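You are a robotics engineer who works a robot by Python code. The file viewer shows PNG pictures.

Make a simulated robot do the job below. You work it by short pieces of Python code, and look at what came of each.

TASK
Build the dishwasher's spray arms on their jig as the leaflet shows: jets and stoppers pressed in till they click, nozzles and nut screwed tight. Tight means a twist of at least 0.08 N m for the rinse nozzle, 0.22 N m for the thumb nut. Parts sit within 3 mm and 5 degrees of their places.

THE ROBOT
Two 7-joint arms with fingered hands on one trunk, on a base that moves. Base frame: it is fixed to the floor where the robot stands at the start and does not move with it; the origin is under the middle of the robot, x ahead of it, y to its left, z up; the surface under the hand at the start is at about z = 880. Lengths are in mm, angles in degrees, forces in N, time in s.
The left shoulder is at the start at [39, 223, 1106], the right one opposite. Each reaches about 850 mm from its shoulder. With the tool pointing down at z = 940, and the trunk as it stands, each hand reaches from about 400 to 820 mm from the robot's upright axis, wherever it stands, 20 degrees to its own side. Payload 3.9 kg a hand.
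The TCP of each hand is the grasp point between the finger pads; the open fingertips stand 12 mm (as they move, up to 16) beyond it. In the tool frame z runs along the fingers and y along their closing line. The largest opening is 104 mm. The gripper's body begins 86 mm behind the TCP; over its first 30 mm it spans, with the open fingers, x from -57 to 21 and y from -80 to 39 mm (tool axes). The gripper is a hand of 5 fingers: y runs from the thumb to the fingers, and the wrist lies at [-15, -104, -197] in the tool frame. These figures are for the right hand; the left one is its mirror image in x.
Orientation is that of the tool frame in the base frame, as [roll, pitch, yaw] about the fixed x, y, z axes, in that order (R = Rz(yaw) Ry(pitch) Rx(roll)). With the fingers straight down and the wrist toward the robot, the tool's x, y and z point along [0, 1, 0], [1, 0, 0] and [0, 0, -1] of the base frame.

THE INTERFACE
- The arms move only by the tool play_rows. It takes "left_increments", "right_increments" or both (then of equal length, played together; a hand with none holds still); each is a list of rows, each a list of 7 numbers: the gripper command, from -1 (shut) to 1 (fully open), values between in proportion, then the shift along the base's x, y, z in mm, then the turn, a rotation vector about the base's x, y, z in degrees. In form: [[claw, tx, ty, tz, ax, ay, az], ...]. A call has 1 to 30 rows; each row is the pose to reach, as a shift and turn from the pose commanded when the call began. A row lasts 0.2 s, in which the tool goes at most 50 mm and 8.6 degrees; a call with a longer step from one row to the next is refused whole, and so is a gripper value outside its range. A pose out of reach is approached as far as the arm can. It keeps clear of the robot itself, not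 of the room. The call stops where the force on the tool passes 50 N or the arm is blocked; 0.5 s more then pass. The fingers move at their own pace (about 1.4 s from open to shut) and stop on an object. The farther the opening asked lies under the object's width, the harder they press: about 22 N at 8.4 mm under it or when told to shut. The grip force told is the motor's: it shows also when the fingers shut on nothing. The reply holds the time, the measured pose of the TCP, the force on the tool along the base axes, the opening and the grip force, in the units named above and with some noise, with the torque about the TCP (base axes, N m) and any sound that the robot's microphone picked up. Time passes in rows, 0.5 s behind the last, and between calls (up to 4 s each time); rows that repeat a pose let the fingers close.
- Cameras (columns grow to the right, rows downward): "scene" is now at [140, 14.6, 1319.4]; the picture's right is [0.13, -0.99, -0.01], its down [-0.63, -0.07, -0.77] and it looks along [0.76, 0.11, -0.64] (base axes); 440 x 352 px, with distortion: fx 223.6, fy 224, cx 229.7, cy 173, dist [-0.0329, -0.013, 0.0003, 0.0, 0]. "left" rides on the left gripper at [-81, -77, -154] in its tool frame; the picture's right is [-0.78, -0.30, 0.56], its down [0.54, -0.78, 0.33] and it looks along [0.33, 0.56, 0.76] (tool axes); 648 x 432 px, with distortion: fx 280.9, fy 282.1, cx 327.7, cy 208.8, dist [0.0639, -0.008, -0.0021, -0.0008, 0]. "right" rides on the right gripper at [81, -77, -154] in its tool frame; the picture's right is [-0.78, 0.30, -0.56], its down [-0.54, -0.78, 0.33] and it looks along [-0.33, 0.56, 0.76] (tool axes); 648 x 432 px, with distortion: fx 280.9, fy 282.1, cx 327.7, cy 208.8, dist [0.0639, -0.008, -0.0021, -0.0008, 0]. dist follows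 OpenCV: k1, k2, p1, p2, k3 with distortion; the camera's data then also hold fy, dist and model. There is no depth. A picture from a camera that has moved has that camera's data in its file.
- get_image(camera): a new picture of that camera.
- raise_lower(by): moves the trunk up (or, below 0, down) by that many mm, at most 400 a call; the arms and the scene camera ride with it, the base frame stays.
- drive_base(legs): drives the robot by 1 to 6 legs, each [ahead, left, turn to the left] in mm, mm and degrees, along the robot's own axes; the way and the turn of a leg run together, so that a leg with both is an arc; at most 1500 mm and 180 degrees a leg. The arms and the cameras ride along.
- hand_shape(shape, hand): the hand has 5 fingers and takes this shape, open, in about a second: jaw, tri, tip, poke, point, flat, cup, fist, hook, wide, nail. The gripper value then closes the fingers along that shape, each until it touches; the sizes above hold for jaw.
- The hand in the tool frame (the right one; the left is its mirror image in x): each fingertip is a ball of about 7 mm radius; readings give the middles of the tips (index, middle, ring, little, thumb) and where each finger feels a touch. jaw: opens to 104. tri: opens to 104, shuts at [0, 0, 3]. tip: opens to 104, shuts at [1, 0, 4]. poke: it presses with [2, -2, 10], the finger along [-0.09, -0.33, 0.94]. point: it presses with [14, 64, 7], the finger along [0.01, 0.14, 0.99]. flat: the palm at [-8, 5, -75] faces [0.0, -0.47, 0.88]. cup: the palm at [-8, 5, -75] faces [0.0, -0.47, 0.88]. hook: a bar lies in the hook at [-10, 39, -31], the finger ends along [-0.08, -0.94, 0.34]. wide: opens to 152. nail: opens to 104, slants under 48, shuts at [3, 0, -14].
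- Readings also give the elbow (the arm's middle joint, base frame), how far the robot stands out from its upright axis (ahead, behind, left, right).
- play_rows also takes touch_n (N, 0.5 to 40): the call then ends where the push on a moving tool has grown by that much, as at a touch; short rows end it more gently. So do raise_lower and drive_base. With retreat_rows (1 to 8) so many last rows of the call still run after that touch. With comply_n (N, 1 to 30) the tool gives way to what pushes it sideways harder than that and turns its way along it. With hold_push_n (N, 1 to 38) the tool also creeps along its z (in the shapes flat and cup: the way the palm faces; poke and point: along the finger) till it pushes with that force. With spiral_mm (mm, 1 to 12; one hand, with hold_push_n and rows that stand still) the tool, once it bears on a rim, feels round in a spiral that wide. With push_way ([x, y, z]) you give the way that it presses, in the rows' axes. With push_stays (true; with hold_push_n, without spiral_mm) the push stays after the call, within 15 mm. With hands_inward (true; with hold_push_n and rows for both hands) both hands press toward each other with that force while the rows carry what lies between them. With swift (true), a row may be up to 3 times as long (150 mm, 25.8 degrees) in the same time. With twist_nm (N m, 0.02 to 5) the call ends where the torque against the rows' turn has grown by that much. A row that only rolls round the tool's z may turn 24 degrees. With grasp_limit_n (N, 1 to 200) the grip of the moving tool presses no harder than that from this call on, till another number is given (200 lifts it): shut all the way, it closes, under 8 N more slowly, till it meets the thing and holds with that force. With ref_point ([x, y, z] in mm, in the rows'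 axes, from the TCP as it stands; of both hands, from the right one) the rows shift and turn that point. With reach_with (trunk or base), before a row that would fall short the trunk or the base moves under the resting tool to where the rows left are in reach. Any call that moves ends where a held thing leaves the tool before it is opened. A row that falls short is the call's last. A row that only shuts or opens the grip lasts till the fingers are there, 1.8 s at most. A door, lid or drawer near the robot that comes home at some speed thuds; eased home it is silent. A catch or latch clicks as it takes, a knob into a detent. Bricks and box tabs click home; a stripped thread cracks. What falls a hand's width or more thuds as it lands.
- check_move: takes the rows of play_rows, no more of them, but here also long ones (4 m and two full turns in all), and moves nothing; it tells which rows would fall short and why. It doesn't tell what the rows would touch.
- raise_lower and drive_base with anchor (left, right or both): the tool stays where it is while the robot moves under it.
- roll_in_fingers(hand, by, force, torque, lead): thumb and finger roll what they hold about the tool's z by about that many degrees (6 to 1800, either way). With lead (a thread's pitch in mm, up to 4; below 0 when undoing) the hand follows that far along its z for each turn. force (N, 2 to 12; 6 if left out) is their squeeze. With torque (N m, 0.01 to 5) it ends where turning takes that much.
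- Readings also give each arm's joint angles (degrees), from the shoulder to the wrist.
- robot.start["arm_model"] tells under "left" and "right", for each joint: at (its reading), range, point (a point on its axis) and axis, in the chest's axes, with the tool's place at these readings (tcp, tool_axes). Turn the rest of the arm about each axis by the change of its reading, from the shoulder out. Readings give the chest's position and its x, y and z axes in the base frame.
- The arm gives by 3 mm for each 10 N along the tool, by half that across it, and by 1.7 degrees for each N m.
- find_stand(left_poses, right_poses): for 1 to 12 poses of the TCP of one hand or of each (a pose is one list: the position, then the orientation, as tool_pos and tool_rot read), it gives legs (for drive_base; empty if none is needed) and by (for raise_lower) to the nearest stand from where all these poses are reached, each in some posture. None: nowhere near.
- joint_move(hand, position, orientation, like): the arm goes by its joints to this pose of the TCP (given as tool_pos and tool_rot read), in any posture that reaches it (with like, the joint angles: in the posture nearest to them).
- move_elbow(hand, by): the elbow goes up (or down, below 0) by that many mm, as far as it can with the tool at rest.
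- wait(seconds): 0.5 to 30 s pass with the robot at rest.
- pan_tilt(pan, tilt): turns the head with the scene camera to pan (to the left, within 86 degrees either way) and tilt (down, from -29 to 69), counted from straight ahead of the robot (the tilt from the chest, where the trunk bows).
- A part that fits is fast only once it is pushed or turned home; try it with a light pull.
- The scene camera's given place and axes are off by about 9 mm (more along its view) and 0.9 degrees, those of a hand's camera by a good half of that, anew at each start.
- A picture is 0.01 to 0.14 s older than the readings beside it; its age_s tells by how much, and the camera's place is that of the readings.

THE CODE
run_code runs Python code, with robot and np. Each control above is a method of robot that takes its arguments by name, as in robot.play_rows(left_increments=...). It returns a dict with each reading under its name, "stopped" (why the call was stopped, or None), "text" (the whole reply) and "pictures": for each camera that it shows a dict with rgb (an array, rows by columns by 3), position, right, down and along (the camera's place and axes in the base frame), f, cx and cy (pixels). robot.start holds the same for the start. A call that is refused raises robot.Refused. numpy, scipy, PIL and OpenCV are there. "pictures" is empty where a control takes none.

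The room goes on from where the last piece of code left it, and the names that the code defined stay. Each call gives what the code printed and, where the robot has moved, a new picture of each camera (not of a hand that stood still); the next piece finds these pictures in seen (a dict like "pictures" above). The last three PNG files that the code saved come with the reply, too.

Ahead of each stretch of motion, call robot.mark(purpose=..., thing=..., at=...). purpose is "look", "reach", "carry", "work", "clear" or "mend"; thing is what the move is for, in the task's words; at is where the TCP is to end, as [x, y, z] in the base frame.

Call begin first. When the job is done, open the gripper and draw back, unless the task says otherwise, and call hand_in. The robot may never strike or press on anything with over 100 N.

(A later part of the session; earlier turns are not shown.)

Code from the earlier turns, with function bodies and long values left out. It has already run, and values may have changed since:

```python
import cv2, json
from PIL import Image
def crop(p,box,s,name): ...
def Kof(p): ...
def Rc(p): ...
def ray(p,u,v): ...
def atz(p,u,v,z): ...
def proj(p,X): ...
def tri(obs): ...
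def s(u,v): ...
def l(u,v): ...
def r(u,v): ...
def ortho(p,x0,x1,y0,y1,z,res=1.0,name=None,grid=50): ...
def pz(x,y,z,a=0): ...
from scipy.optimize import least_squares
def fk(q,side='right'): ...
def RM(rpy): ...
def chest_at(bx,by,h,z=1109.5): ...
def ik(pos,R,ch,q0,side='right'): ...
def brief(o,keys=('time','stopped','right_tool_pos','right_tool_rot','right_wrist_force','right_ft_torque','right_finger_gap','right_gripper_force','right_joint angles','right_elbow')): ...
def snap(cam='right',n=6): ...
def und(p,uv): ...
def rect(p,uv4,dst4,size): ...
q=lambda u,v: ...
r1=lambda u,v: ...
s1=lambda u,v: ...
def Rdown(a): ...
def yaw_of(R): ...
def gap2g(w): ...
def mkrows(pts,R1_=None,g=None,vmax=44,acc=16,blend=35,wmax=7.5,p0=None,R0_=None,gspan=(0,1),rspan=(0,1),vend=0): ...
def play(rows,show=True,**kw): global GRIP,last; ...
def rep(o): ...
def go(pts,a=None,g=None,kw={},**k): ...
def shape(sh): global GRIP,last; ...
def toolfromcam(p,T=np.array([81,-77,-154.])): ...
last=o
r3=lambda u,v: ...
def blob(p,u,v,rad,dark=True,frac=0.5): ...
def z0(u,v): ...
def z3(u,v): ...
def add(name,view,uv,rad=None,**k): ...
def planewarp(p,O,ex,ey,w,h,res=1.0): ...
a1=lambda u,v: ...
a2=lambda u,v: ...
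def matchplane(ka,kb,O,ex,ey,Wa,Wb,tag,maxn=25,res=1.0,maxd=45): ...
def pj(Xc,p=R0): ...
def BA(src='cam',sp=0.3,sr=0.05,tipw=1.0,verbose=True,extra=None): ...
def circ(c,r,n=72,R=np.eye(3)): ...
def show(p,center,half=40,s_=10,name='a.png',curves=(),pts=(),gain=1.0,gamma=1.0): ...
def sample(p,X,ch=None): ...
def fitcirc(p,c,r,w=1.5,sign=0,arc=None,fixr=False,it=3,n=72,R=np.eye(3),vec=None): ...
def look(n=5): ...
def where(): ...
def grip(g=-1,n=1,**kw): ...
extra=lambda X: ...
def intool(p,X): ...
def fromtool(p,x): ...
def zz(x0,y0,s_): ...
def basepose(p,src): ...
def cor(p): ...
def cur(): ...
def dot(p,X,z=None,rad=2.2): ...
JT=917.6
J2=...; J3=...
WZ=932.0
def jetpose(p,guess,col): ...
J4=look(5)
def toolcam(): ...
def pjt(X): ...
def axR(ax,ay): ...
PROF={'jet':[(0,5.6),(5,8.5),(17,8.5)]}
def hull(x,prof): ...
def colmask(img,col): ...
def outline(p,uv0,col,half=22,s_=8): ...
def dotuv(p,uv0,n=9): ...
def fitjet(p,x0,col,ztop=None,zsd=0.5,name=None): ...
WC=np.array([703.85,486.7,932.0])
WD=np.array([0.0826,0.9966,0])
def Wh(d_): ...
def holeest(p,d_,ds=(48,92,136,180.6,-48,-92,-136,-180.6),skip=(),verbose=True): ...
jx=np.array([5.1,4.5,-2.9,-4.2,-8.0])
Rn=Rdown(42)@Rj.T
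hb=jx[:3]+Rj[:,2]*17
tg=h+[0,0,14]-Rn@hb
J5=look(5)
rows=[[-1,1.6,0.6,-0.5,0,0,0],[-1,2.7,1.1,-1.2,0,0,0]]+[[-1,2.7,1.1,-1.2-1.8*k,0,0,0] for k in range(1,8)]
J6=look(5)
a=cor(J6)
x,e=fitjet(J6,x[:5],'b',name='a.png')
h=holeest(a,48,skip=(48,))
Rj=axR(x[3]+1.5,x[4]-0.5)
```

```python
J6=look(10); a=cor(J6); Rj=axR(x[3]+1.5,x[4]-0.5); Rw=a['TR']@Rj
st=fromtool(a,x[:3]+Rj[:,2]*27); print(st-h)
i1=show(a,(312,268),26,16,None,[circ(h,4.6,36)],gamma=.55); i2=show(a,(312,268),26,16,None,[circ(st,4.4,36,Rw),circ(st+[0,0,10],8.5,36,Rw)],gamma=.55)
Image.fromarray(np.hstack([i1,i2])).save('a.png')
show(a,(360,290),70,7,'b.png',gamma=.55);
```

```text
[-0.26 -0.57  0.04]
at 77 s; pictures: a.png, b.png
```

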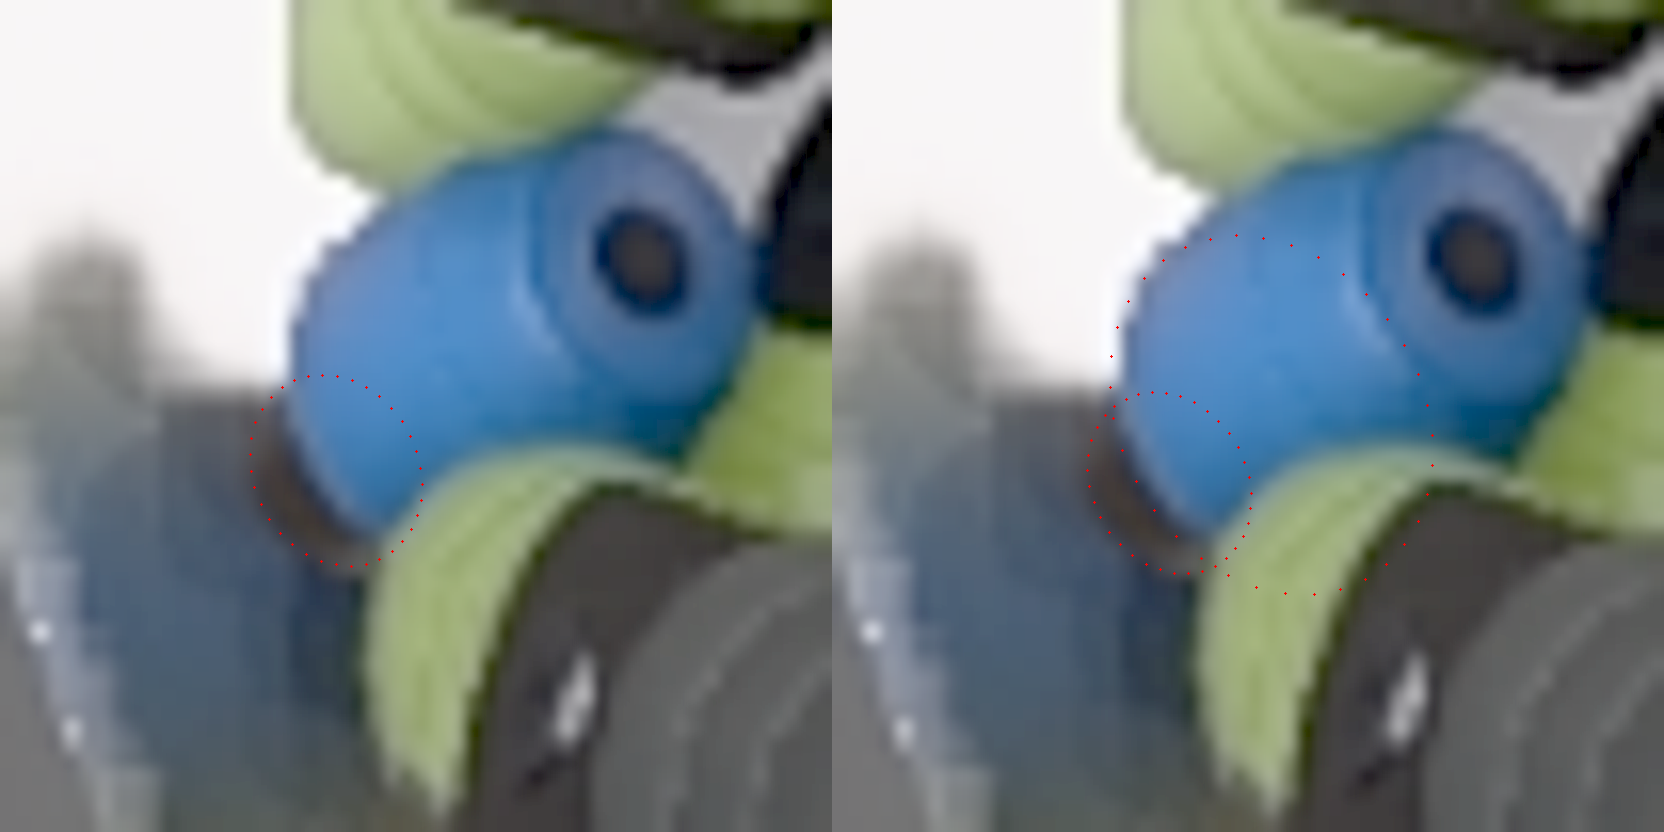

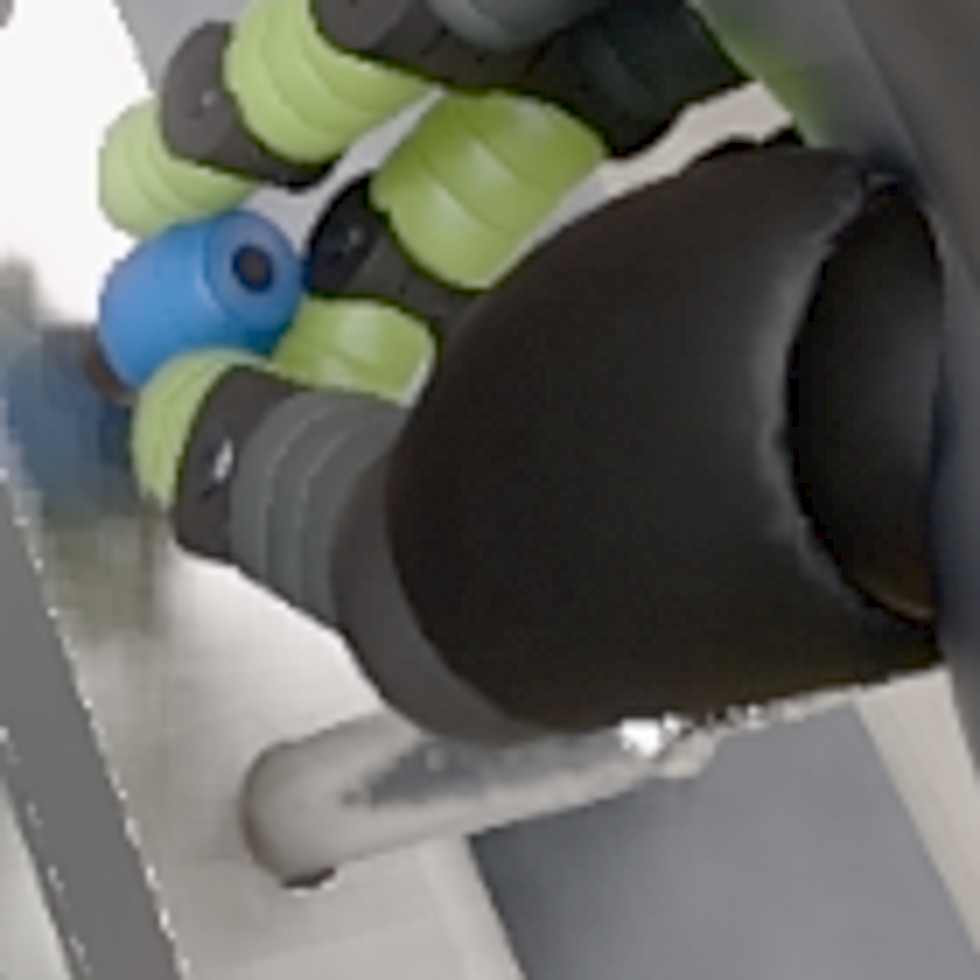

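```python
play([[-1,0,0,0,0,0,0]]*5,hold_push_n=7,spiral_mm=2.5,push_way=[0,0,-1],grasp_limit_n=9); where()
def jetstate(d_,x0,col,name='a.png'):
    global JL
    JL=look(5); a=cor(JL); x,e=fitjet(JL,x0[:5],col,name=name); h=holeest(a,d_,skip=(d_,)+tuple(DONE),verbose=False)
    Rj=axR(x[3]+1.5,x[4]-0.5); print('jet',x,e,'axis',a['TR']@Rj[:,2],'head bottom - hole',fromtool(a,x[:3]+Rj[:,2]*17)-h); return x,h
DONE=[]
x,h=jetstate(48,x,'b')
```

```text
time: 87.3 | tool_pos: [705.5, 531.4, 947.7] | tool_rot: [171.4, -4.0, 132.5] | wrist_force: [-0.7, -0.5, 2.2] | mean force: [-0.16, -0.33, 3.85] | ft_torque: [-0.01, -0.01, 0.03] | finger_gap: 0.1 | gripper_force: 9.0 | shape: tri | fingertips: [[11.6, 9.7, 5.9], [-10.5, -7.3, 0.0], [-24.7, -3.8, -65.6], [-36.7, -4.9, -70.5], [0.1, -10.7, 2.9]] | touch: [[9.2, 8.2, 3.0], [-5.1, -5.8, 3.9], -, -, [-1.5, -6.7, 2.8]] | joint angles: [95.8, 35.3, -85.4, 99.1, 55.2, -64.2, 59.6] | elbow: [625.6, 116.9, 1101.1] | right joints allow a turn about the tool's z of: [140.0, -130.0] | the right tool went since the first touch: [-1.5, 1.3, -7.1] | stopped in row 5 (right hand): it sank and bears again, or is held from two sides; the commanded pose is now the measured one
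TCP(cam) [705.36 531.84 948.35] [171.45  -4.1  132.46]
jet [ -2.84   3.44  -3.49  34.78 -28.44   0.41] 0.82 axis [-0.67  0.22 -0.71] head bottom - hole [-9.58 -1.72  8.08]
at 87 s; pictures: scene, right, a.png
```

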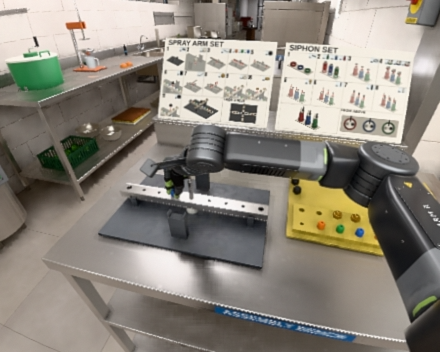

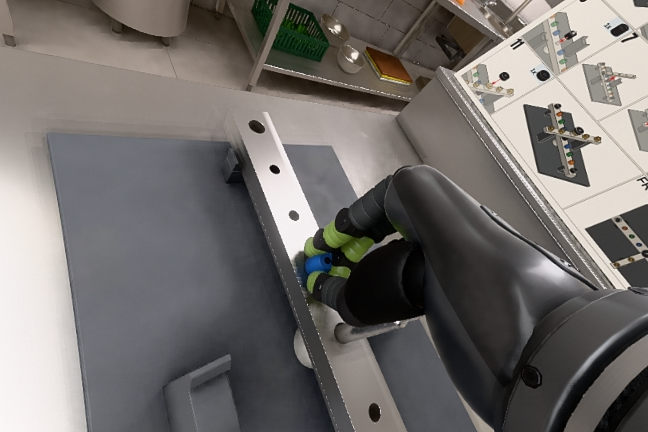

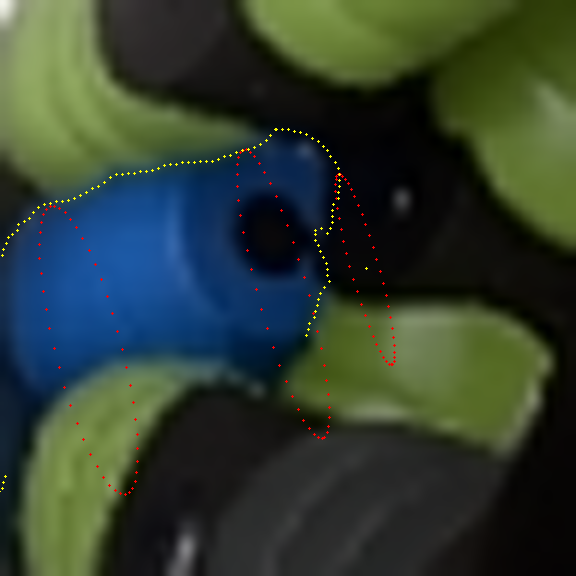

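```python
a=cor(JL); h=holeest(a,48,skip=(48,)); print(h)
du=dotuv(JL,(327.5,260),2); print(du)
for z in (949,950,951,952,953): print(z,atz(a,*du,z)-h)
i1=show(a,(315,266),28,15,None,gamma=.6)
i2=show(a,(315,266),28,15,None,[circ(h+[0,0,2],8.5,36),circ(h+[0,0,14],8.5,36),circ(h+[0,0,19],5.6,36)],gamma=.6)
Image.fromarray(np.hstack([i1,i2])).save('a.png')
sc=snap('scene',8); crop(sc,(150,165,200,215),16,'b.png')
```

```text
[(92, [-0.09, 2.43], 4.53), (136, [-0.02, 2.45], 4.58), (180.6, [0.16, 2.92], 7.25)]
[707.76 537.02 932.  ]
[327.04 260.08]
949 [-0.8  -1.17 17.  ]
950 [-1.62 -1.29 18.  ]
951 [-2.43 -1.4  19.  ]
952 [-3.25 -1.51 20.  ]
953 [-4.06 -1.63 21.  ]
at 87 s; pictures: a.png, b.png
```

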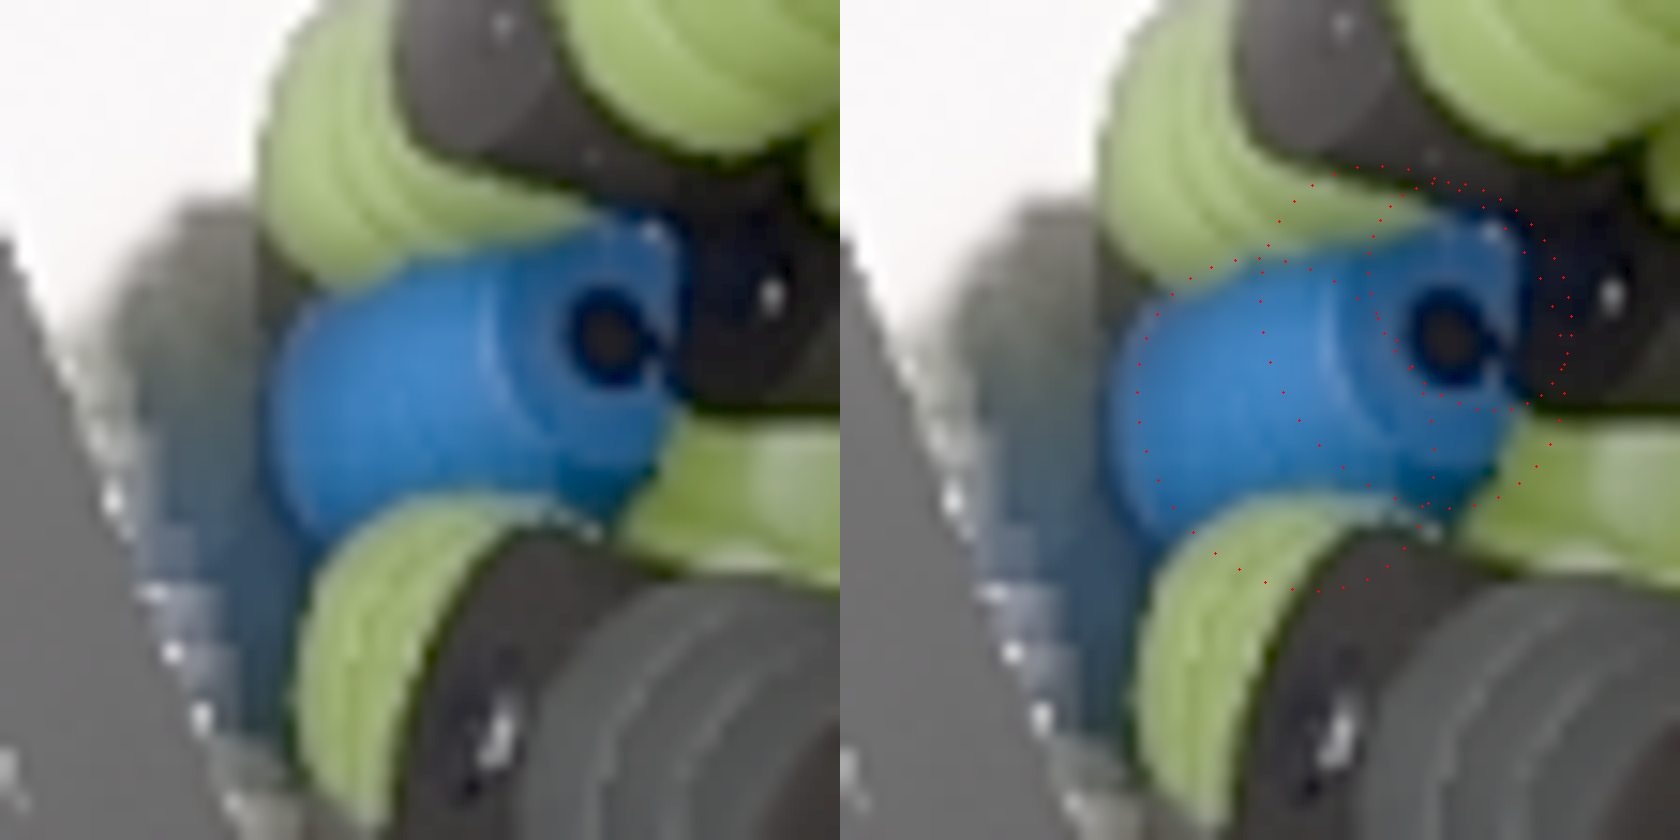

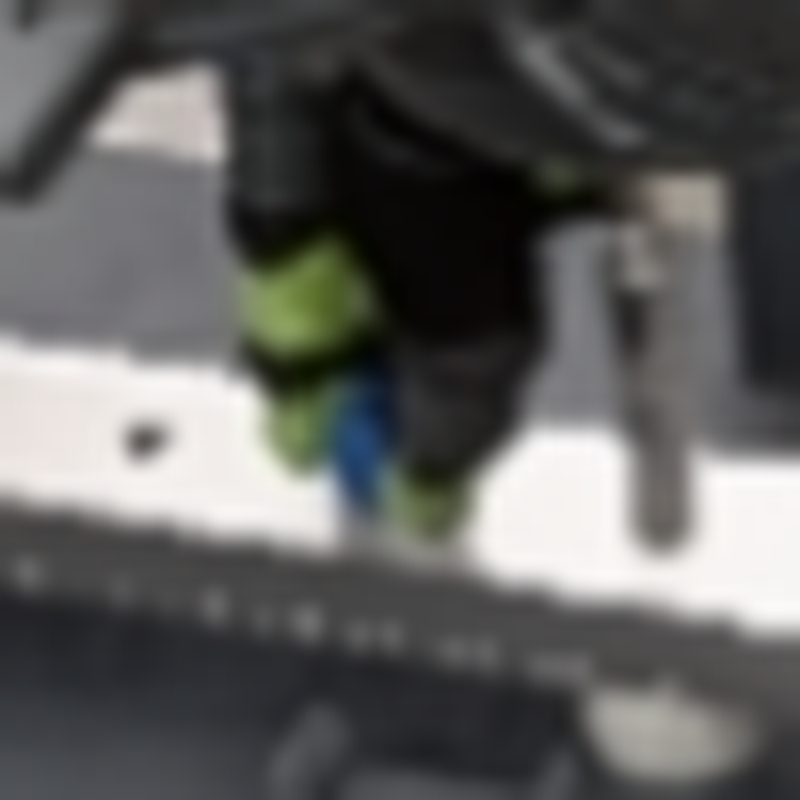

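```python
robot.mark(purpose='work',thing='blue jet',at=[707.7,536,962])
play([[gap2g(16),0,0,0.5,0,0,0],[gap2g(28),0,0,0.5,0,0,0],[gap2g(30),0,0,1,0,0,0]],show=False)
t,R=cur()
go([[t[0],t[1]+1,t[2]+12],[707.7,536,975]],42,vmax=10,acc=6,blend=8,rspan=(.3,1)); where()
JL=look(6); a=cor(JL); h=holeest(a,48,skip=(48,)); print(h)
du=dotuv(JL,proj(a,h+[0,0,18])[0],4); print(du)
for z in (949,950,951,952,953): print(z,atz(a,*du,z)-h)
show(a,h+[0,0,10],28,15,'a.png',[circ(h+[0,0,0],8.5,36),circ(h+[0,0,12],8.5,36),circ(h+[0,0,17],5.6,36)],gamma=.7);
```

```text
time: 91.2 | tool_pos: [709.9, 536.4, 975.3] | tool_rot: [180.0, 0.0, 132.1] | wrist_force: [-0.2, -0.2, 0.4] | ft_torque: [-0.01, 0.02, 0.04] | finger_gap: 32.4 | gripper_force: 0.1 | shape: tri | fingertips: [[8.2, 22.7, 4.0], [-7.7, 21.7, 3.8], [-25.0, -6.7, -55.0], [-36.2, -8.1, -62.0], [0.6, -22.4, 3.0]] | joint angles: [101.0, 28.8, -84.6, 88.9, 66.3, -73.1, 50.5] | elbow: [621.8, 153.0, 1132.0] | right joints allow a turn about the tool's z of: [110.0, -100.0]
TCP(cam) [710.17 537.1  974.56] [179.91   0.   132.05]
[(92, [0.54, 1.66], 4.5), (136, [0.66, 1.67], 4.54), (180.6, [0.76, 1.75], 7.27)]
[708.4  536.21 932.  ]
[308.18 273.96]
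949 [ 0.43  0.22 17.  ]
950 [-0.17  0.28 18.  ]
951 [-0.78  0.35 19.  ]
952 [-1.38  0.41 20.  ]
953 [-1.98  0.47 21.  ]
at 91 s; pictures: scene, right, a.png
```

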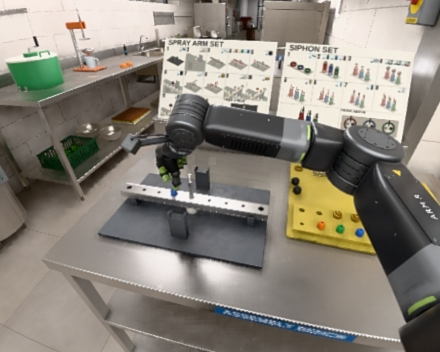

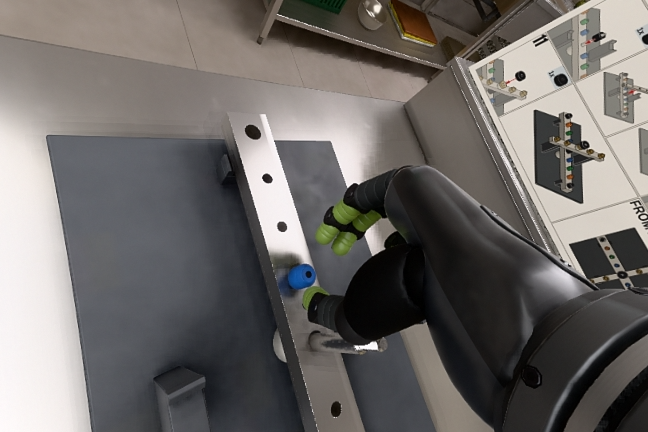

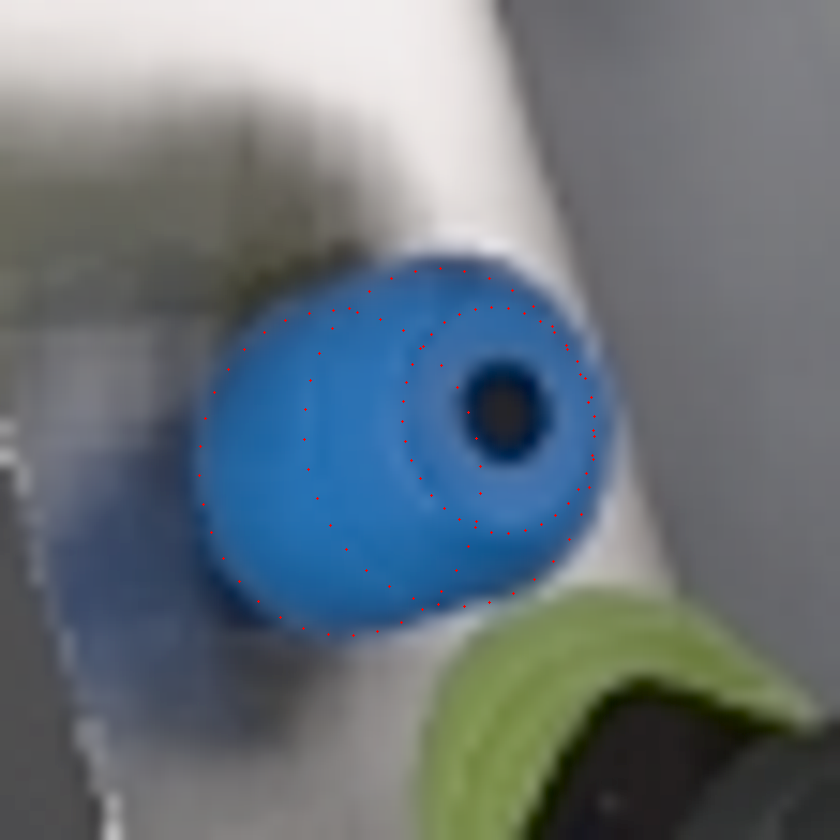

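```python
shape('tip')
tg=h+[0,0,14.8]-Rdown(42)@np.array([0.8,-0.5,0])
go(tg,42,g=gap2g(32),vmax=9,acc=5,gspan=(0,.55)); where()
JL=look(3); a=cor(JL); du=dotuv(JL,proj(a,h+[0,0,17.6])[0],4); print(intool(a,atz(a,*du,949.6)))
```

```text
time: 92.1 | tool_pos: [709.5, 536.5, 975.0] | tool_rot: [179.9, 0.0, 132.1] | wrist_force: [-0.6, 0.0, -0.3] | ft_torque: [-0.03, 0.02, 0.01] | finger_gap: 101.6 | gripper_force: 0.0 | shape: tip | fingertips: [[0.8, 55.6, 2.8], [-8.9, -3.5, -43.4], [-25.0, -6.7, -55.0], [-36.2, -8.1, -62.0], [0.1, -60.0, 2.3]] | joint angles: [101.0, 28.8, -84.7, 89.0, 66.2, -73.0, 50.6] | elbow: [621.8, 153.0, 1132.0]
time: 93.7 | tool_pos: [711.0, 534.4, 947.5] | tool_rot: [179.9, 0.0, 132.1] | wrist_force: [0.2, 0.0, 0.3] | ft_torque: [-0.02, 0.01, -0.03] | finger_gap: 36.6 | gripper_force: 0.0 | shape: tip | fingertips: [[1.0, 24.5, 4.3], [-8.8, -4.2, -47.0], [-25.6, -7.3, -55.1], [-36.2, -8.1, -62.0], [0.1, -25.4, 2.9]] | joint angles: [98.1, 29.5, -85.6, 90.2, 63.4, -71.1, 51.8] | elbow: [623.3, 152.3, 1112.9] | right joints allow a turn about the tool's z of: [120.0, -100.0]
TCP(cam) [710.77 534.58 947.01] [179.84  -0.01 132.06]
[ 1.85 -0.13 -2.59]
at 94 s; pictures: scene, right
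```

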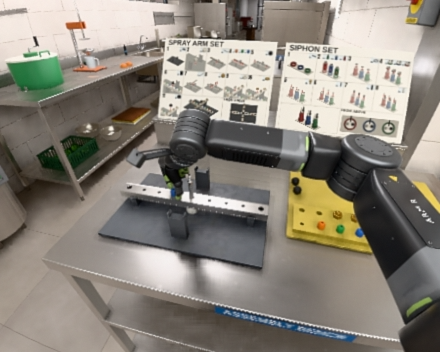

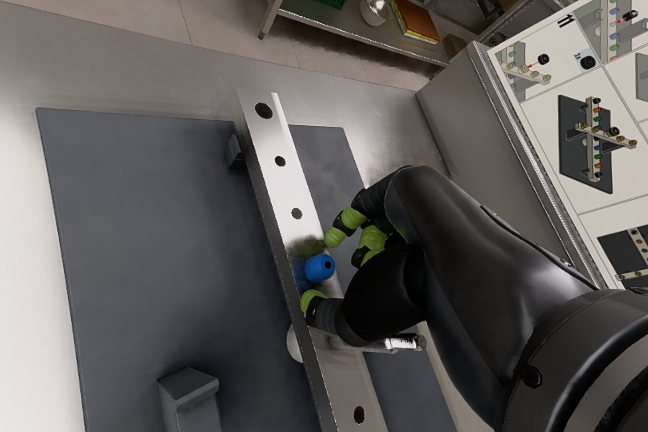

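```python
d=Rdown(42)@np.array([1.1,0.3,0])
play([[gap2g(26),d[0],d[1],0,0,0,0],[gap2g(20),d[0],d[1],0,0,0,0]],show=False)
grip(-1,grasp_limit_n=200); where()
play([[-1,0,0,0,0,0,0]]*8,hold_push_n=18); where()
JL=look(3); a=cor(JL); du=dotuv(JL,pjt([1,-.5,-3]),4); print(du,intool(a,atz(a,*du,949)))
show(a,(320,265),40,10,'a.png',gamma=.7);
```

```text
time: 96.6 | tool_pos: [709.6, 534.4, 947.7] | tool_rot: [179.9, 0.0, 132.1] | wrist_force: [-1.0, -0.7, -0.4] | mean force: [0.0, -0.42, -0.12] | ft_torque: [-0.01, 0.0, 0.01] | finger_gap: 16.6 | gripper_force: 22.1 | shape: tip | fingertips: [[0.8, 12.9, 3.1], [-7.9, -3.4, -57.8], [-24.4, -4.9, -64.1], [-37.0, -5.7, -69.8], [0.1, -13.3, 2.0]] | touch: [[1.2, 9.8, 2.8], -, -, -, [-0.3, -8.7, 1.5]] | joint angles: [98.1, 29.3, -85.5, 90.1, 63.4, -71.2, 51.9] | elbow: [622.5, 150.7, 1115.8] | right joints allow a turn about the tool's z of: [120.0, -110.0]
TCP(cam) [709.15 535.08 947.05] [179.88   0.01 132.01]
time: 98.3 | tool_pos: [708.4, 534.4, 946.0] | tool_rot: [179.5, -0.4, 131.8] | wrist_force: [-0.6, -4.4, 18.0] | mean force: [-1.06, -4.08, 13.25] | ft_torque: [0.0, 0.01, -0.04] | finger_gap: 16.7 | gripper_force: 22.0 | shape: tip | fingertips: [[0.8, 12.9, 3.1], [-7.3, -1.7, -57.5], [-24.4, -4.9, -64.1], [-37.0, -5.7, -69.8], [-1.1, -13.3, 2.3]] | touch: [[0.6, 10.1, 3.8], -, -, -, [0.5, -10.5, 3.6]] | joint angles: [97.4, 29.4, -85.3, 90.0, 62.7, -70.6, 52.2] | elbow: [622.7, 151.7, 1112.3] | right joints allow a turn about the tool's z of: [120.0, -100.0] | heard: snap
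TCP(cam) [708.63 534.76 945.12] [179.46  -0.39 131.85]
[330.61 264.64] [ 0.2   0.42 -3.87]
at 98 s; pictures: scene, right, a.png
```

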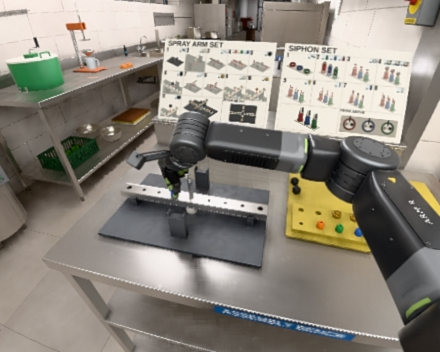

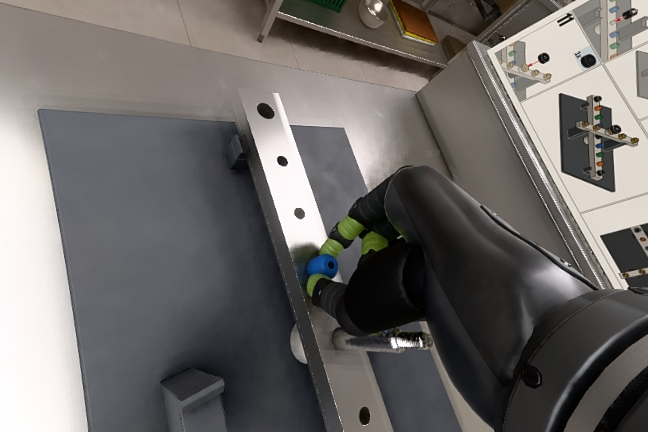

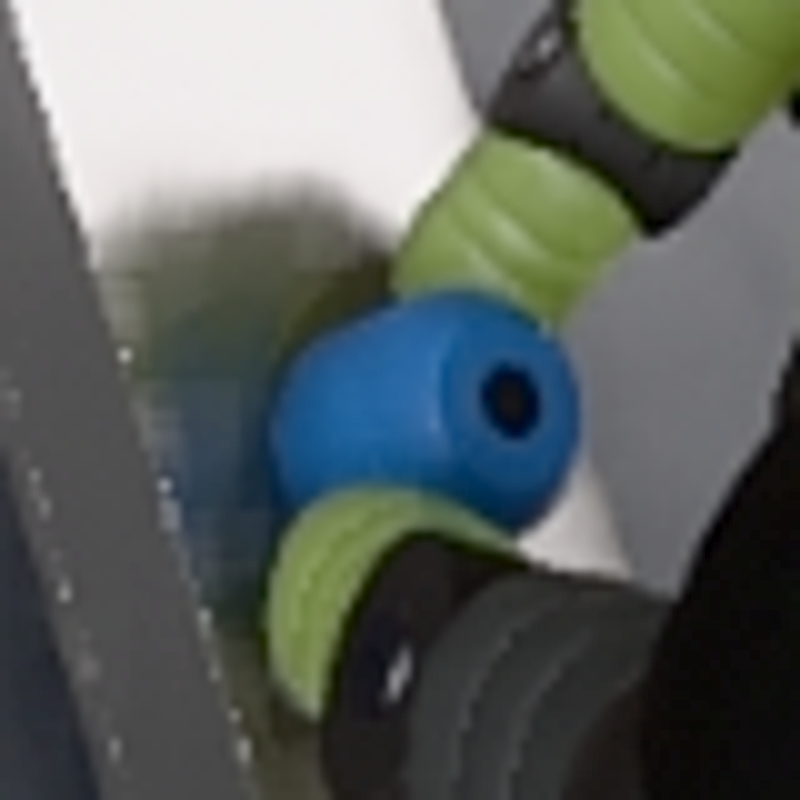

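```python
play([[-1,0,0,z,0,0,0] for z in (3,5.5,6.6,6.6,6.6,6.6)]); where()
JL=look(3); a=cor(JL); du=dotuv(JL,pjt([1,-.5,-3]),4); print(du); print(holeest(a,48,skip=(48,)))
```

```text
time: 99.6 | tool_pos: [708.5, 534.5, 946.2] | tool_rot: [179.7, -0.3, 131.9] | wrist_force: [-2.5, -3.9, 9.3] | mean force: [-1.27, -3.76, 8.22] | ft_torque: [0.02, -0.03, -0.05] | finger_gap: 16.7 | gripper_force: 21.8 | shape: tip | fingertips: [[0.8, 12.9, 3.1], [-7.3, -1.7, -57.5], [-24.4, -4.9, -64.1], [-37.0, -5.7, -69.8], [-1.1, -13.3, 2.3]] | touch: [[1.7, 8.8, 2.8], -, -, -, [0.2, -8.6, 2.5]] | joint angles: [97.5, 29.3, -85.3, 90.0, 62.9, -70.9, 52.0] | elbow: [625.4, 149.5, 1115.0] | right joints allow a turn about the tool's z of: [120.0, -110.0]
TCP(cam) [709.19 534.2  945.87] [179.66  -0.27 131.91]
[330.42 264.77]
[(92, [1.86, 0.42], 4.61), (136, [2.05, 0.67], 4.57), (180.6, [2.29, 1.41], 7.36)]
[709.76 535.11 932.  ]
at 100 s; pictures: scene
```

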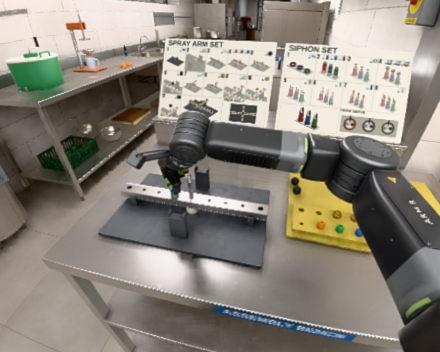

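```python
play([[-1,0,0,z,0,0,0] for z in (2.5,4.5,6.0,6.0,6.0,6.0)]); where()
JL=look(3); a=cor(JL); du=dotuv(JL,pjt([1,-.5,-3]),4); print(du); print(holeest(a,48,skip=(48,)))
```

```text
time: 100.9 | tool_pos: [709.1, 535.4, 944.7] | tool_rot: [-179.9, -0.2, 131.9] | wrist_force: [-0.6, -2.4, -1.0] | mean force: [-1.45, -2.5, -0.12] | ft_torque: [-0.01, -0.03, -0.01] | finger_gap: 16.4 | gripper_force: 22.4 | shape: tip | fingertips: [[0.8, 12.9, 3.1], [-7.3, -1.7, -57.5], [-24.4, -4.9, -64.1], [-37.0, -5.7, -69.8], [1.1, -14.4, 2.4]] | touch: [[1.0, 8.4, 3.0], -, -, -, [0.1, -9.2, 2.9]] | joint angles: [97.7, 29.3, -85.1, 89.9, 63.4, -71.3, 51.7] | elbow: [625.4, 149.5, 1115.0] | right joints allow a turn about the tool's z of: [120.0, -110.0]
TCP(cam) [708.74 536.16 944.91] [-179.9    -0.17  131.9 ]
[329.71 264.93]
[(136, [0.42, 1.9], 4.5), (180.6, [0.65, 2.15], 7.3)]
[708.31 536.51 932.  ]
at 101 s; pictures: scene
```

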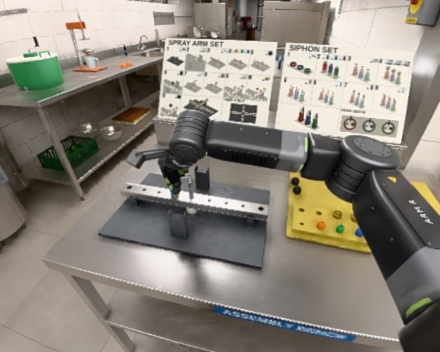

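```python
o=play([[-1,0,0,z,0,0,0] for z in (1.6,3.0,3.0,3.0,3.0)]); where()
JL=look(3); a=cor(JL); du=dotuv(JL,pjt([1,-.5,-3]),4); print(du); print(holeest(a,48,skip=(48,)))
print([k for k in o.keys() if 'mean' in k or 'heard' in k])
```

```text
time: 102.0 | tool_pos: [709.6, 535.7, 946.3] | tool_rot: [-179.9, -0.1, 132.0] | wrist_force: [-2.8, -2.3, -3.1] | mean force: [-1.94, -1.53, -3.0] | ft_torque: [0.0, -0.02, -0.04] | finger_gap: 16.3 | gripper_force: 22.3 | shape: tip | fingertips: [[0.8, 12.9, 3.1], [-7.3, -1.7, -57.5], [-24.4, -4.9, -64.1], [-37.0, -5.7, -69.8], [1.1, -14.4, 2.4]] | touch: [[0.1, 8.9, 2.9], -, -, -, [-0.5, -8.8, 1.8]] | joint angles: [97.7, 29.3, -85.0, 89.9, 63.5, -71.4, 51.6] | elbow: [622.3, 155.1, 1112.3] | right joints allow a turn about the tool's z of: [120.0, -100.0]
TCP(cam) [709.5  535.23 946.55] [-179.87   -0.17  131.99]
[329.43 265.03]
[(92, [1.62, 1.56], 4.57), (136, [1.76, 1.77], 4.54), (180.6, [2.24, 2.35], 7.34)]
[709.53 536.22 932.  ]
['left_mean force', 'right_mean force']
at 102 s; pictures: scene
```

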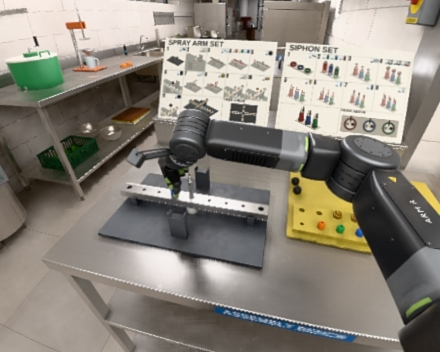

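```python
DONE=[48]; WC=WC+np.array([1.0,1.2,0])
def release(gap=32):
    play([[gap2g(gap-12),0,0,-1,0,0,0],[gap2g(gap),0,0,-1,0,0,0],[gap2g(gap),0,0,0,0,0,0]],show=False)
def seejet(X,n=4):
    global JL
    JL=look(n); a=cor(JL); du=dotuv(JL,proj(a,X)[0],9); c=atz(a,*du,X[2]); print('jet at',c,'in tool',intool(a,c)); return c,a
robot.mark(purpose='clear',thing='blue jet',at=[712,545,1035])
release()
JX=np.array([677.4,157.3,JT]); t,R=cur()
robot.mark(purpose='reach',thing='orange jet',at=[677,157,914])
go([[t[0]+1,t[1]+6,1045],[690,300,1020],[JX[0],JX[1],975],[JX[0],JX[1],938]],-5,blend=[25,100,25],rspan=(.25,.85))
JX,a=seejet(JX); show(a,JX,36,10,'a.png',pts=[JX]);
```

```text
time: 107.6 | tool_pos: [676.4, 158.2, 938.8] | tool_rot: [-179.9, 0.0, 85.0] | wrist_force: [0.0, -0.6, 0.5] | ft_torque: [-0.01, -0.03, 0.0] | finger_gap: 32.2 | gripper_force: 0.0 | shape: tip | fingertips: [[0.7, 23.1, 3.5], [-7.9, -3.3, -47.4], [-25.3, -7.2, -56.0], [-37.3, -7.9, -62.3], [0.3, -23.9, 2.7]] | joint angles: [98.1, 87.6, -84.8, 135.0, 58.9, -89.4, 80.6] | elbow: [484.1, -139.4, 1105.8] | right joints allow a turn about the tool's z of: [100.0, -240.0]
jet at [677.09 157.64 917.6 ] in tool [-0.45  0.57 20.93]
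at 108 s; pictures: scene, right, a.png
```

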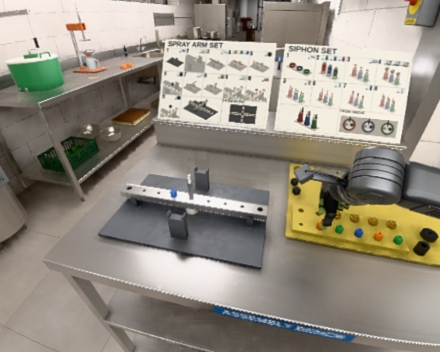

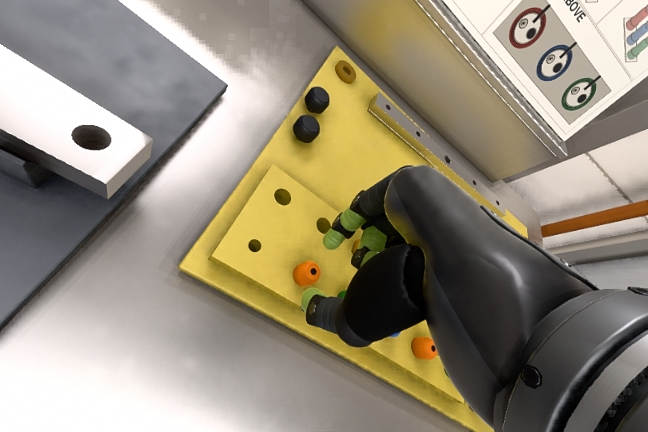

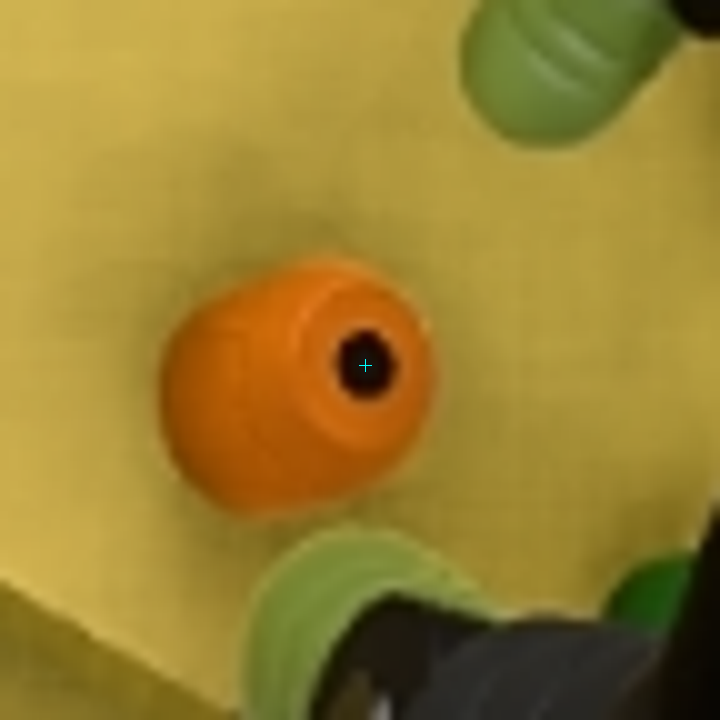

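```python
def pickjet(JX,ay,col,zt=914.7):
    tg=JX-Rdown(ay)@np.array([0.6,0,0]); tg[2]=zt
    go(tg,ay,g=gap2g(30),vmax=11,acc=7,kw=dict(show=False)); 
    c,a=seejet(JX,2); e=intool(a,c); print('tcp',a['T'],last.get('right_touch'))
    if np.linalg.norm(e[:2])>5: print('NOT THERE'); return None
    d=a['TR']@np.array([e[0]-0.6,e[1]-0.0,0])*0.8; dz=np.clip((zt-a['T'][2])*.6,-1,1)
    play([[gap2g(22),d[0],d[1],dz,0,0,0],[gap2g(14),d[0],d[1],dz,0,0,0]]+[[-1,d[0],d[1],dz,0,0,0]]*3,grasp_limit_n=200)
    global JL
    JL=look(4); a=cor(JL); zt_=intool(a,JX)[2]; x,e=fitjet(JL,[0.6,0,zt_,0,0],col,zsd=.05,name='b.png'); print('in hand',x,e); return x[:5]
def carryjet(x,d_,ay,col,high=1010):
    h=Wh(d_); xy=h-Rdown(ay)@[x[0],x[1],0]; t,R=cur(); zh=WZ+17+x[2]+21
    pts=[[t[0],t[1],t[2]+45]]
    if d_>0: pts=[[t[0],t[1],1048],[xy[0],xy[1],1048]]; bl=[90,60 if d_>60 else 25]
    else: pts=[[t[0],t[1],995],[xy[0],xy[1],995]]; bl=[45,20]
    go(pts+[[xy[0],xy[1],zh]],ay,blend=bl,rspan=(.15,.8))
    global JL
    JL=look(6); a=cor(JL); x2,e=fitjet(JL,x,col,zsd=.05,name='a.png'); h=holeest(a,d_,skip=tuple(DONE)); print('jet',x2,e,'hole',h,intool(a,h)); return x2[:5],h
jx0=pickjet(JX,-5,'o')
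if jx0 is not None and last['right_finger_gap']>12:
    robot.mark(purpose='carry',thing='orange jet',at=[716,624,946])
    jx,h=carryjet(jx0,136,30,'o')
```

```text
jet at [676.59 158.49 917.6 ] in tool [ 1.47 -0.74 -3.23]
tcp [677.19 156.97 914.37] None
time: 110.3 | tool_pos: [677.8, 156.3, 916.2] | tool_rot: [-179.9, 0.0, 85.0] | wrist_force: [-0.2, -1.0, -0.3] | mean force: [0.3, -0.02, -0.3] | ft_torque: [-0.02, 0.01, 0.02] | finger_gap: 18.3 | gripper_force: 22.9 | shape: tip | fingertips: [[1.7, 12.3, 3.4], [-7.9, -3.3, -56.9], [-25.4, -6.1, -64.8], [-36.5, -6.8, -69.2], [-0.2, -13.7, 1.9]] | touch: [[2.1, 9.3, 3.3], -, -, -, [0.3, -8.2, 2.5]] | joint angles: [94.8, 88.1, -86.8, 135.2, 55.0, -86.1, 82.4] | elbow: [482.4, -141.2, 1106.2] | right joints allow a turn about the tool's z of: [90.0, -240.0]
in hand [ 0.4   0.33 -2.23  0.46 -0.74  0.6 ] 0.12
time: 114.9 | tool_pos: [715.0, 625.3, 967.8] | tool_rot: [179.7, 0.0, 119.7] | wrist_force: [-0.4, 0.8, 0.3] | ft_torque: [-0.04, 0.01, -0.01] | finger_gap: 16.2 | gripper_force: 22.2 | shape: tip | fingertips: [[1.9, 13.0, 2.7], [-8.0, -1.1, -59.0], [-24.0, -3.8, -65.0], [-36.9, -5.0, -71.3], [2.2, -12.9, 2.5]] | touch: [[2.1, 8.6, 2.5], -, -, -, [2.8, -8.1, 1.3]] | joint angles: [100.2, 10.3, -85.6, 68.2, 60.2, -76.7, 60.1] | elbow: [599.1, 257.1, 1132.9] | right joints allow a turn about the tool's z of: [60.0, -80.0]
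[(180.6, [0.75, 2.06], 7.36)]
jet [ 1.69  0.69 -2.24  2.11 -6.6   0.66] 0.12 hole [716.83 625.5  932.  ] [-0.44  2.31 35.21]
at 115 s; pictures: scene, right, b.png, a.png
```

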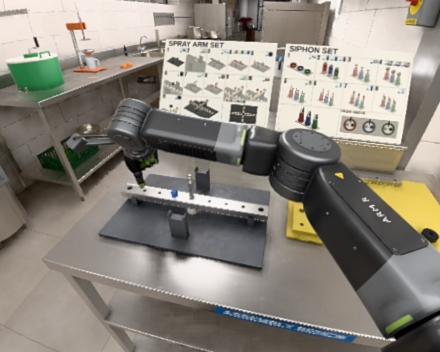

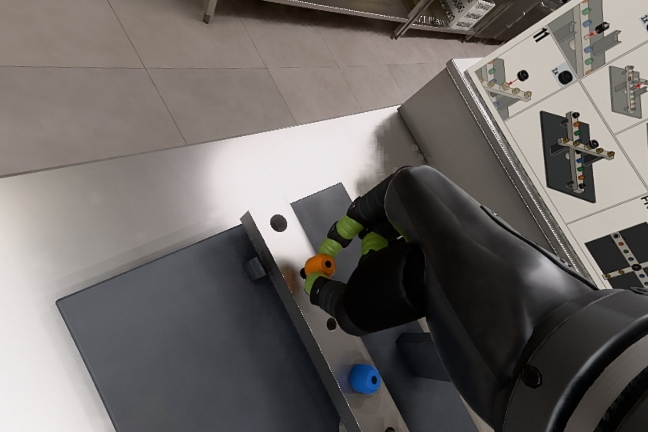

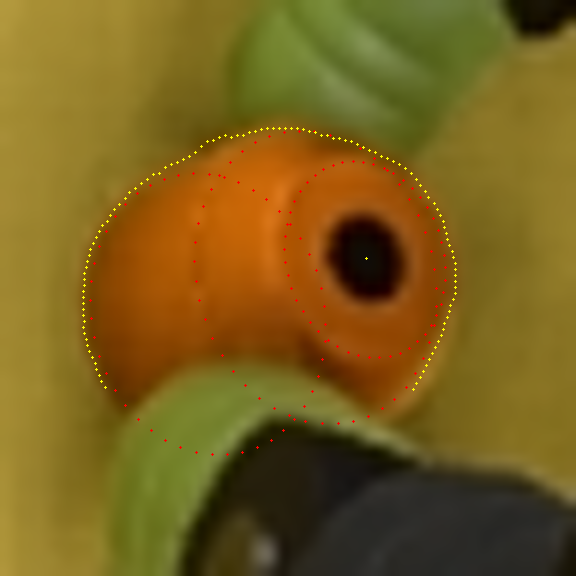

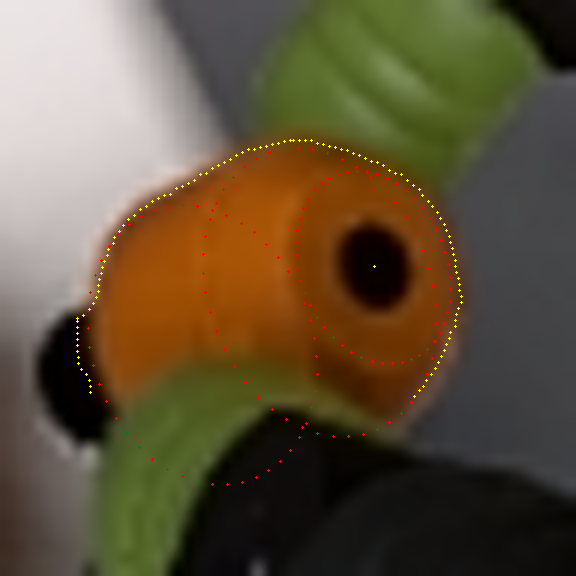

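```python
def holearc(p,h,r_,x,prof=None,w=2.0):
    H,_=hull(x,prof or PROF['jet']); tu=pjt(np.array(p['tips'][4])); c=np.array(h,float)
    for it in range(3):
        t=np.linspace(0,2*np.pi,90,endpoint=False); D=np.stack([np.cos(t),np.sin(t),0*t],1)
        uv=proj(p,c+D*r_); vis=((uv@H.equations[:,:2].T+H.equations[:,2]).max(1)>1.2)&(np.linalg.norm(uv-tu,axis=1)>14.5)
        if vis.sum()<14: return None,int(vis.sum())
        D=D[vis]; ds=np.arange(-w-.3,w+.31,.1); I=sample(p,c+(r_+ds)[None,:,None]*D[:,None,:]).mean(-1); G=I[:,6:]-I[:,:-6]
        e=r_+ds[3:-3][G.argmax(1)]; Pp=D[:,:2]*e[:,None]
        o=least_squares(lambda y:np.r_[np.linalg.norm(Pp-y,axis=1)-r_,0.05*y],[0,0],loss='cauchy',f_scale=.15); c=c+np.r_[o.x,0]; w=max(w*.6,.8)
    return c,int(vis.sum())
a=cor(JL); print(holearc(a,h,4.6,jx), h, fitcirc(a,Wh(92)+h-Wh(136),4.6,1.5,sign=1),Wh(92), dot(a,Wh(48)+[0,0,17])-Wh(48))
hc,_=holearc(a,h,4.6,jx)
show(a,(318,272),60,8,'a.png',[circ(hc,4.6,36),circ(hc-WD*44,4.6,36),circ(hc+WD*44.6,7.4,36)],gamma=.7);
```

```text
(array([716.58, 624.96, 932.  ]), 35) [716.83 625.5  932.  ] (array([712.53, 580.89, 932.  ]), 4.49, 0.1) [712.45 579.59 932.  ] [ 0.05  0.83 17.  ]
at 115 s; pictures: a.png
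```

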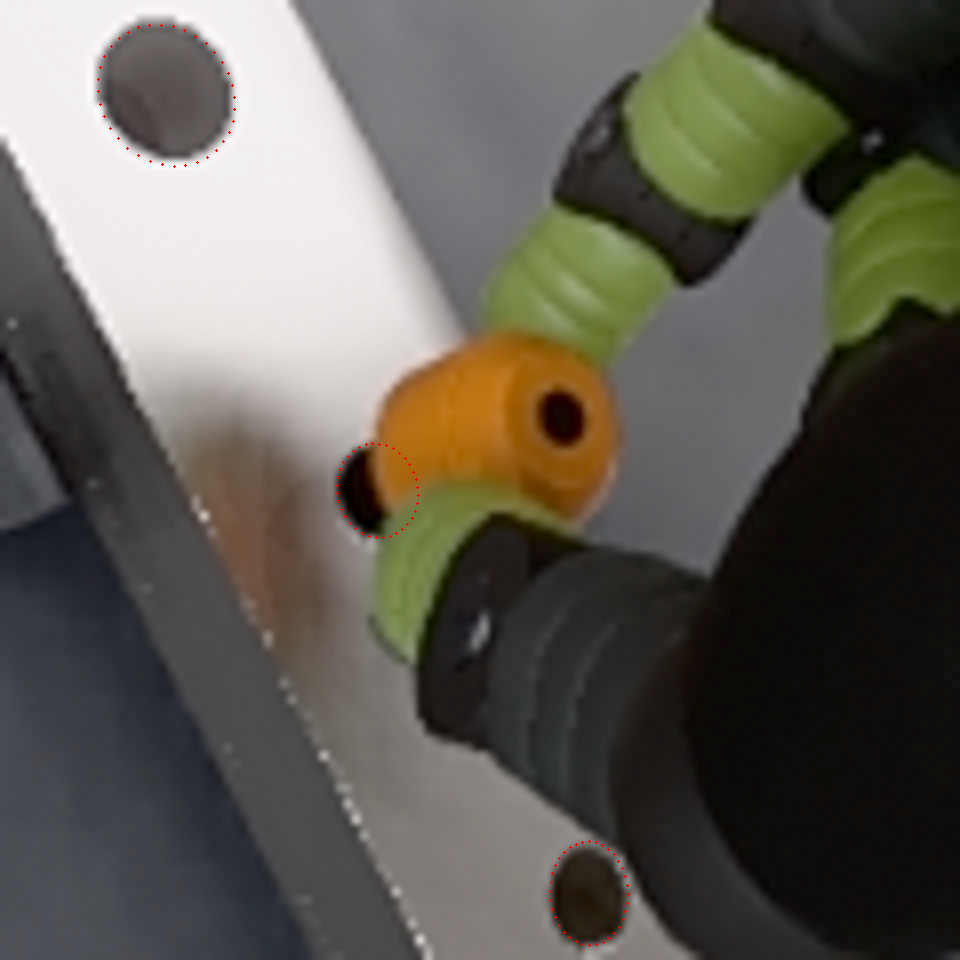

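```python
LS=10.0
def align(x,h,ay,bias=(0.5,-0.7),above=2.5,frac=1.0,L=17+LS):
    Rj=axR(x[3]-bias[0],x[4]-bias[1]); Rn=Rdown(ay)@axR((x[3]-bias[0])*frac,(x[4]-bias[1])*frac).T
    tg=h+[0,0,above]-Rn@(x[:3]+Rj[:,2]*L); go(tg,Rn,vmax=5,acc=3,wmax=2.5,kw=dict(show=False))
def check(x,h,d_,col,bias=(0.5,-0.7)):
    global JL
    JL=look(6); a=cor(JL); x2,e=fitjet(JL,x,col,zsd=.05,name='a.png'); ds=[]
    for k in (48,92,136,180.6,-48,-92,-136,-180.6):
        if k in DONE or k==d_ or abs(k-d_)>100: continue
        r_=7.4 if abs(k)>150 else 4.6; g_=h+WD*(k-d_); u,v=proj(a,g_)[0]
        if not(12<u<636 and 12<v<420): continue
        c,ri,e2=fitcirc(a,g_,r_,2.2,sign=1)
        if e2<.16 and abs(ri-r_)<.25 and not(u>330 and v<340 and v>215): ds.append((k,c-g_-WD*(0.5*np.sign(k) if abs(k)>150 else 0)))
    h2=h+(np.mean([d for k,d in ds],0) if ds else 0)
    Rj=axR(x2[3]-bias[0],x2[4]-bias[1]); st=fromtool(a,x2[:3]+Rj[:,2]*(17+LS))
    print('jet',x2,e,[(k,d[:2].round(2).tolist()) for k,d in ds],'axis',a['TR']@Rj[:,2],'stem-hole',st-h2); return x2[:5],h2,st-h2
robot.mark(purpose='work',thing='orange jet',at=[716,625,946])
align(jx,hc,30); jx,h2,err=check(jx,hc,136,'o')
```

```text
jet [ 0.57  1.07 -2.24 -0.61 -4.16  0.33] 0.17 [(92, [0.62, -1.97]), (180.6, [1.33, -1.67])] axis [ 0.06 -0.03 -1.  ] stem-hole [ 3.33 -0.68  3.76]
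at 116 s; pictures: scene, right, a.png
```

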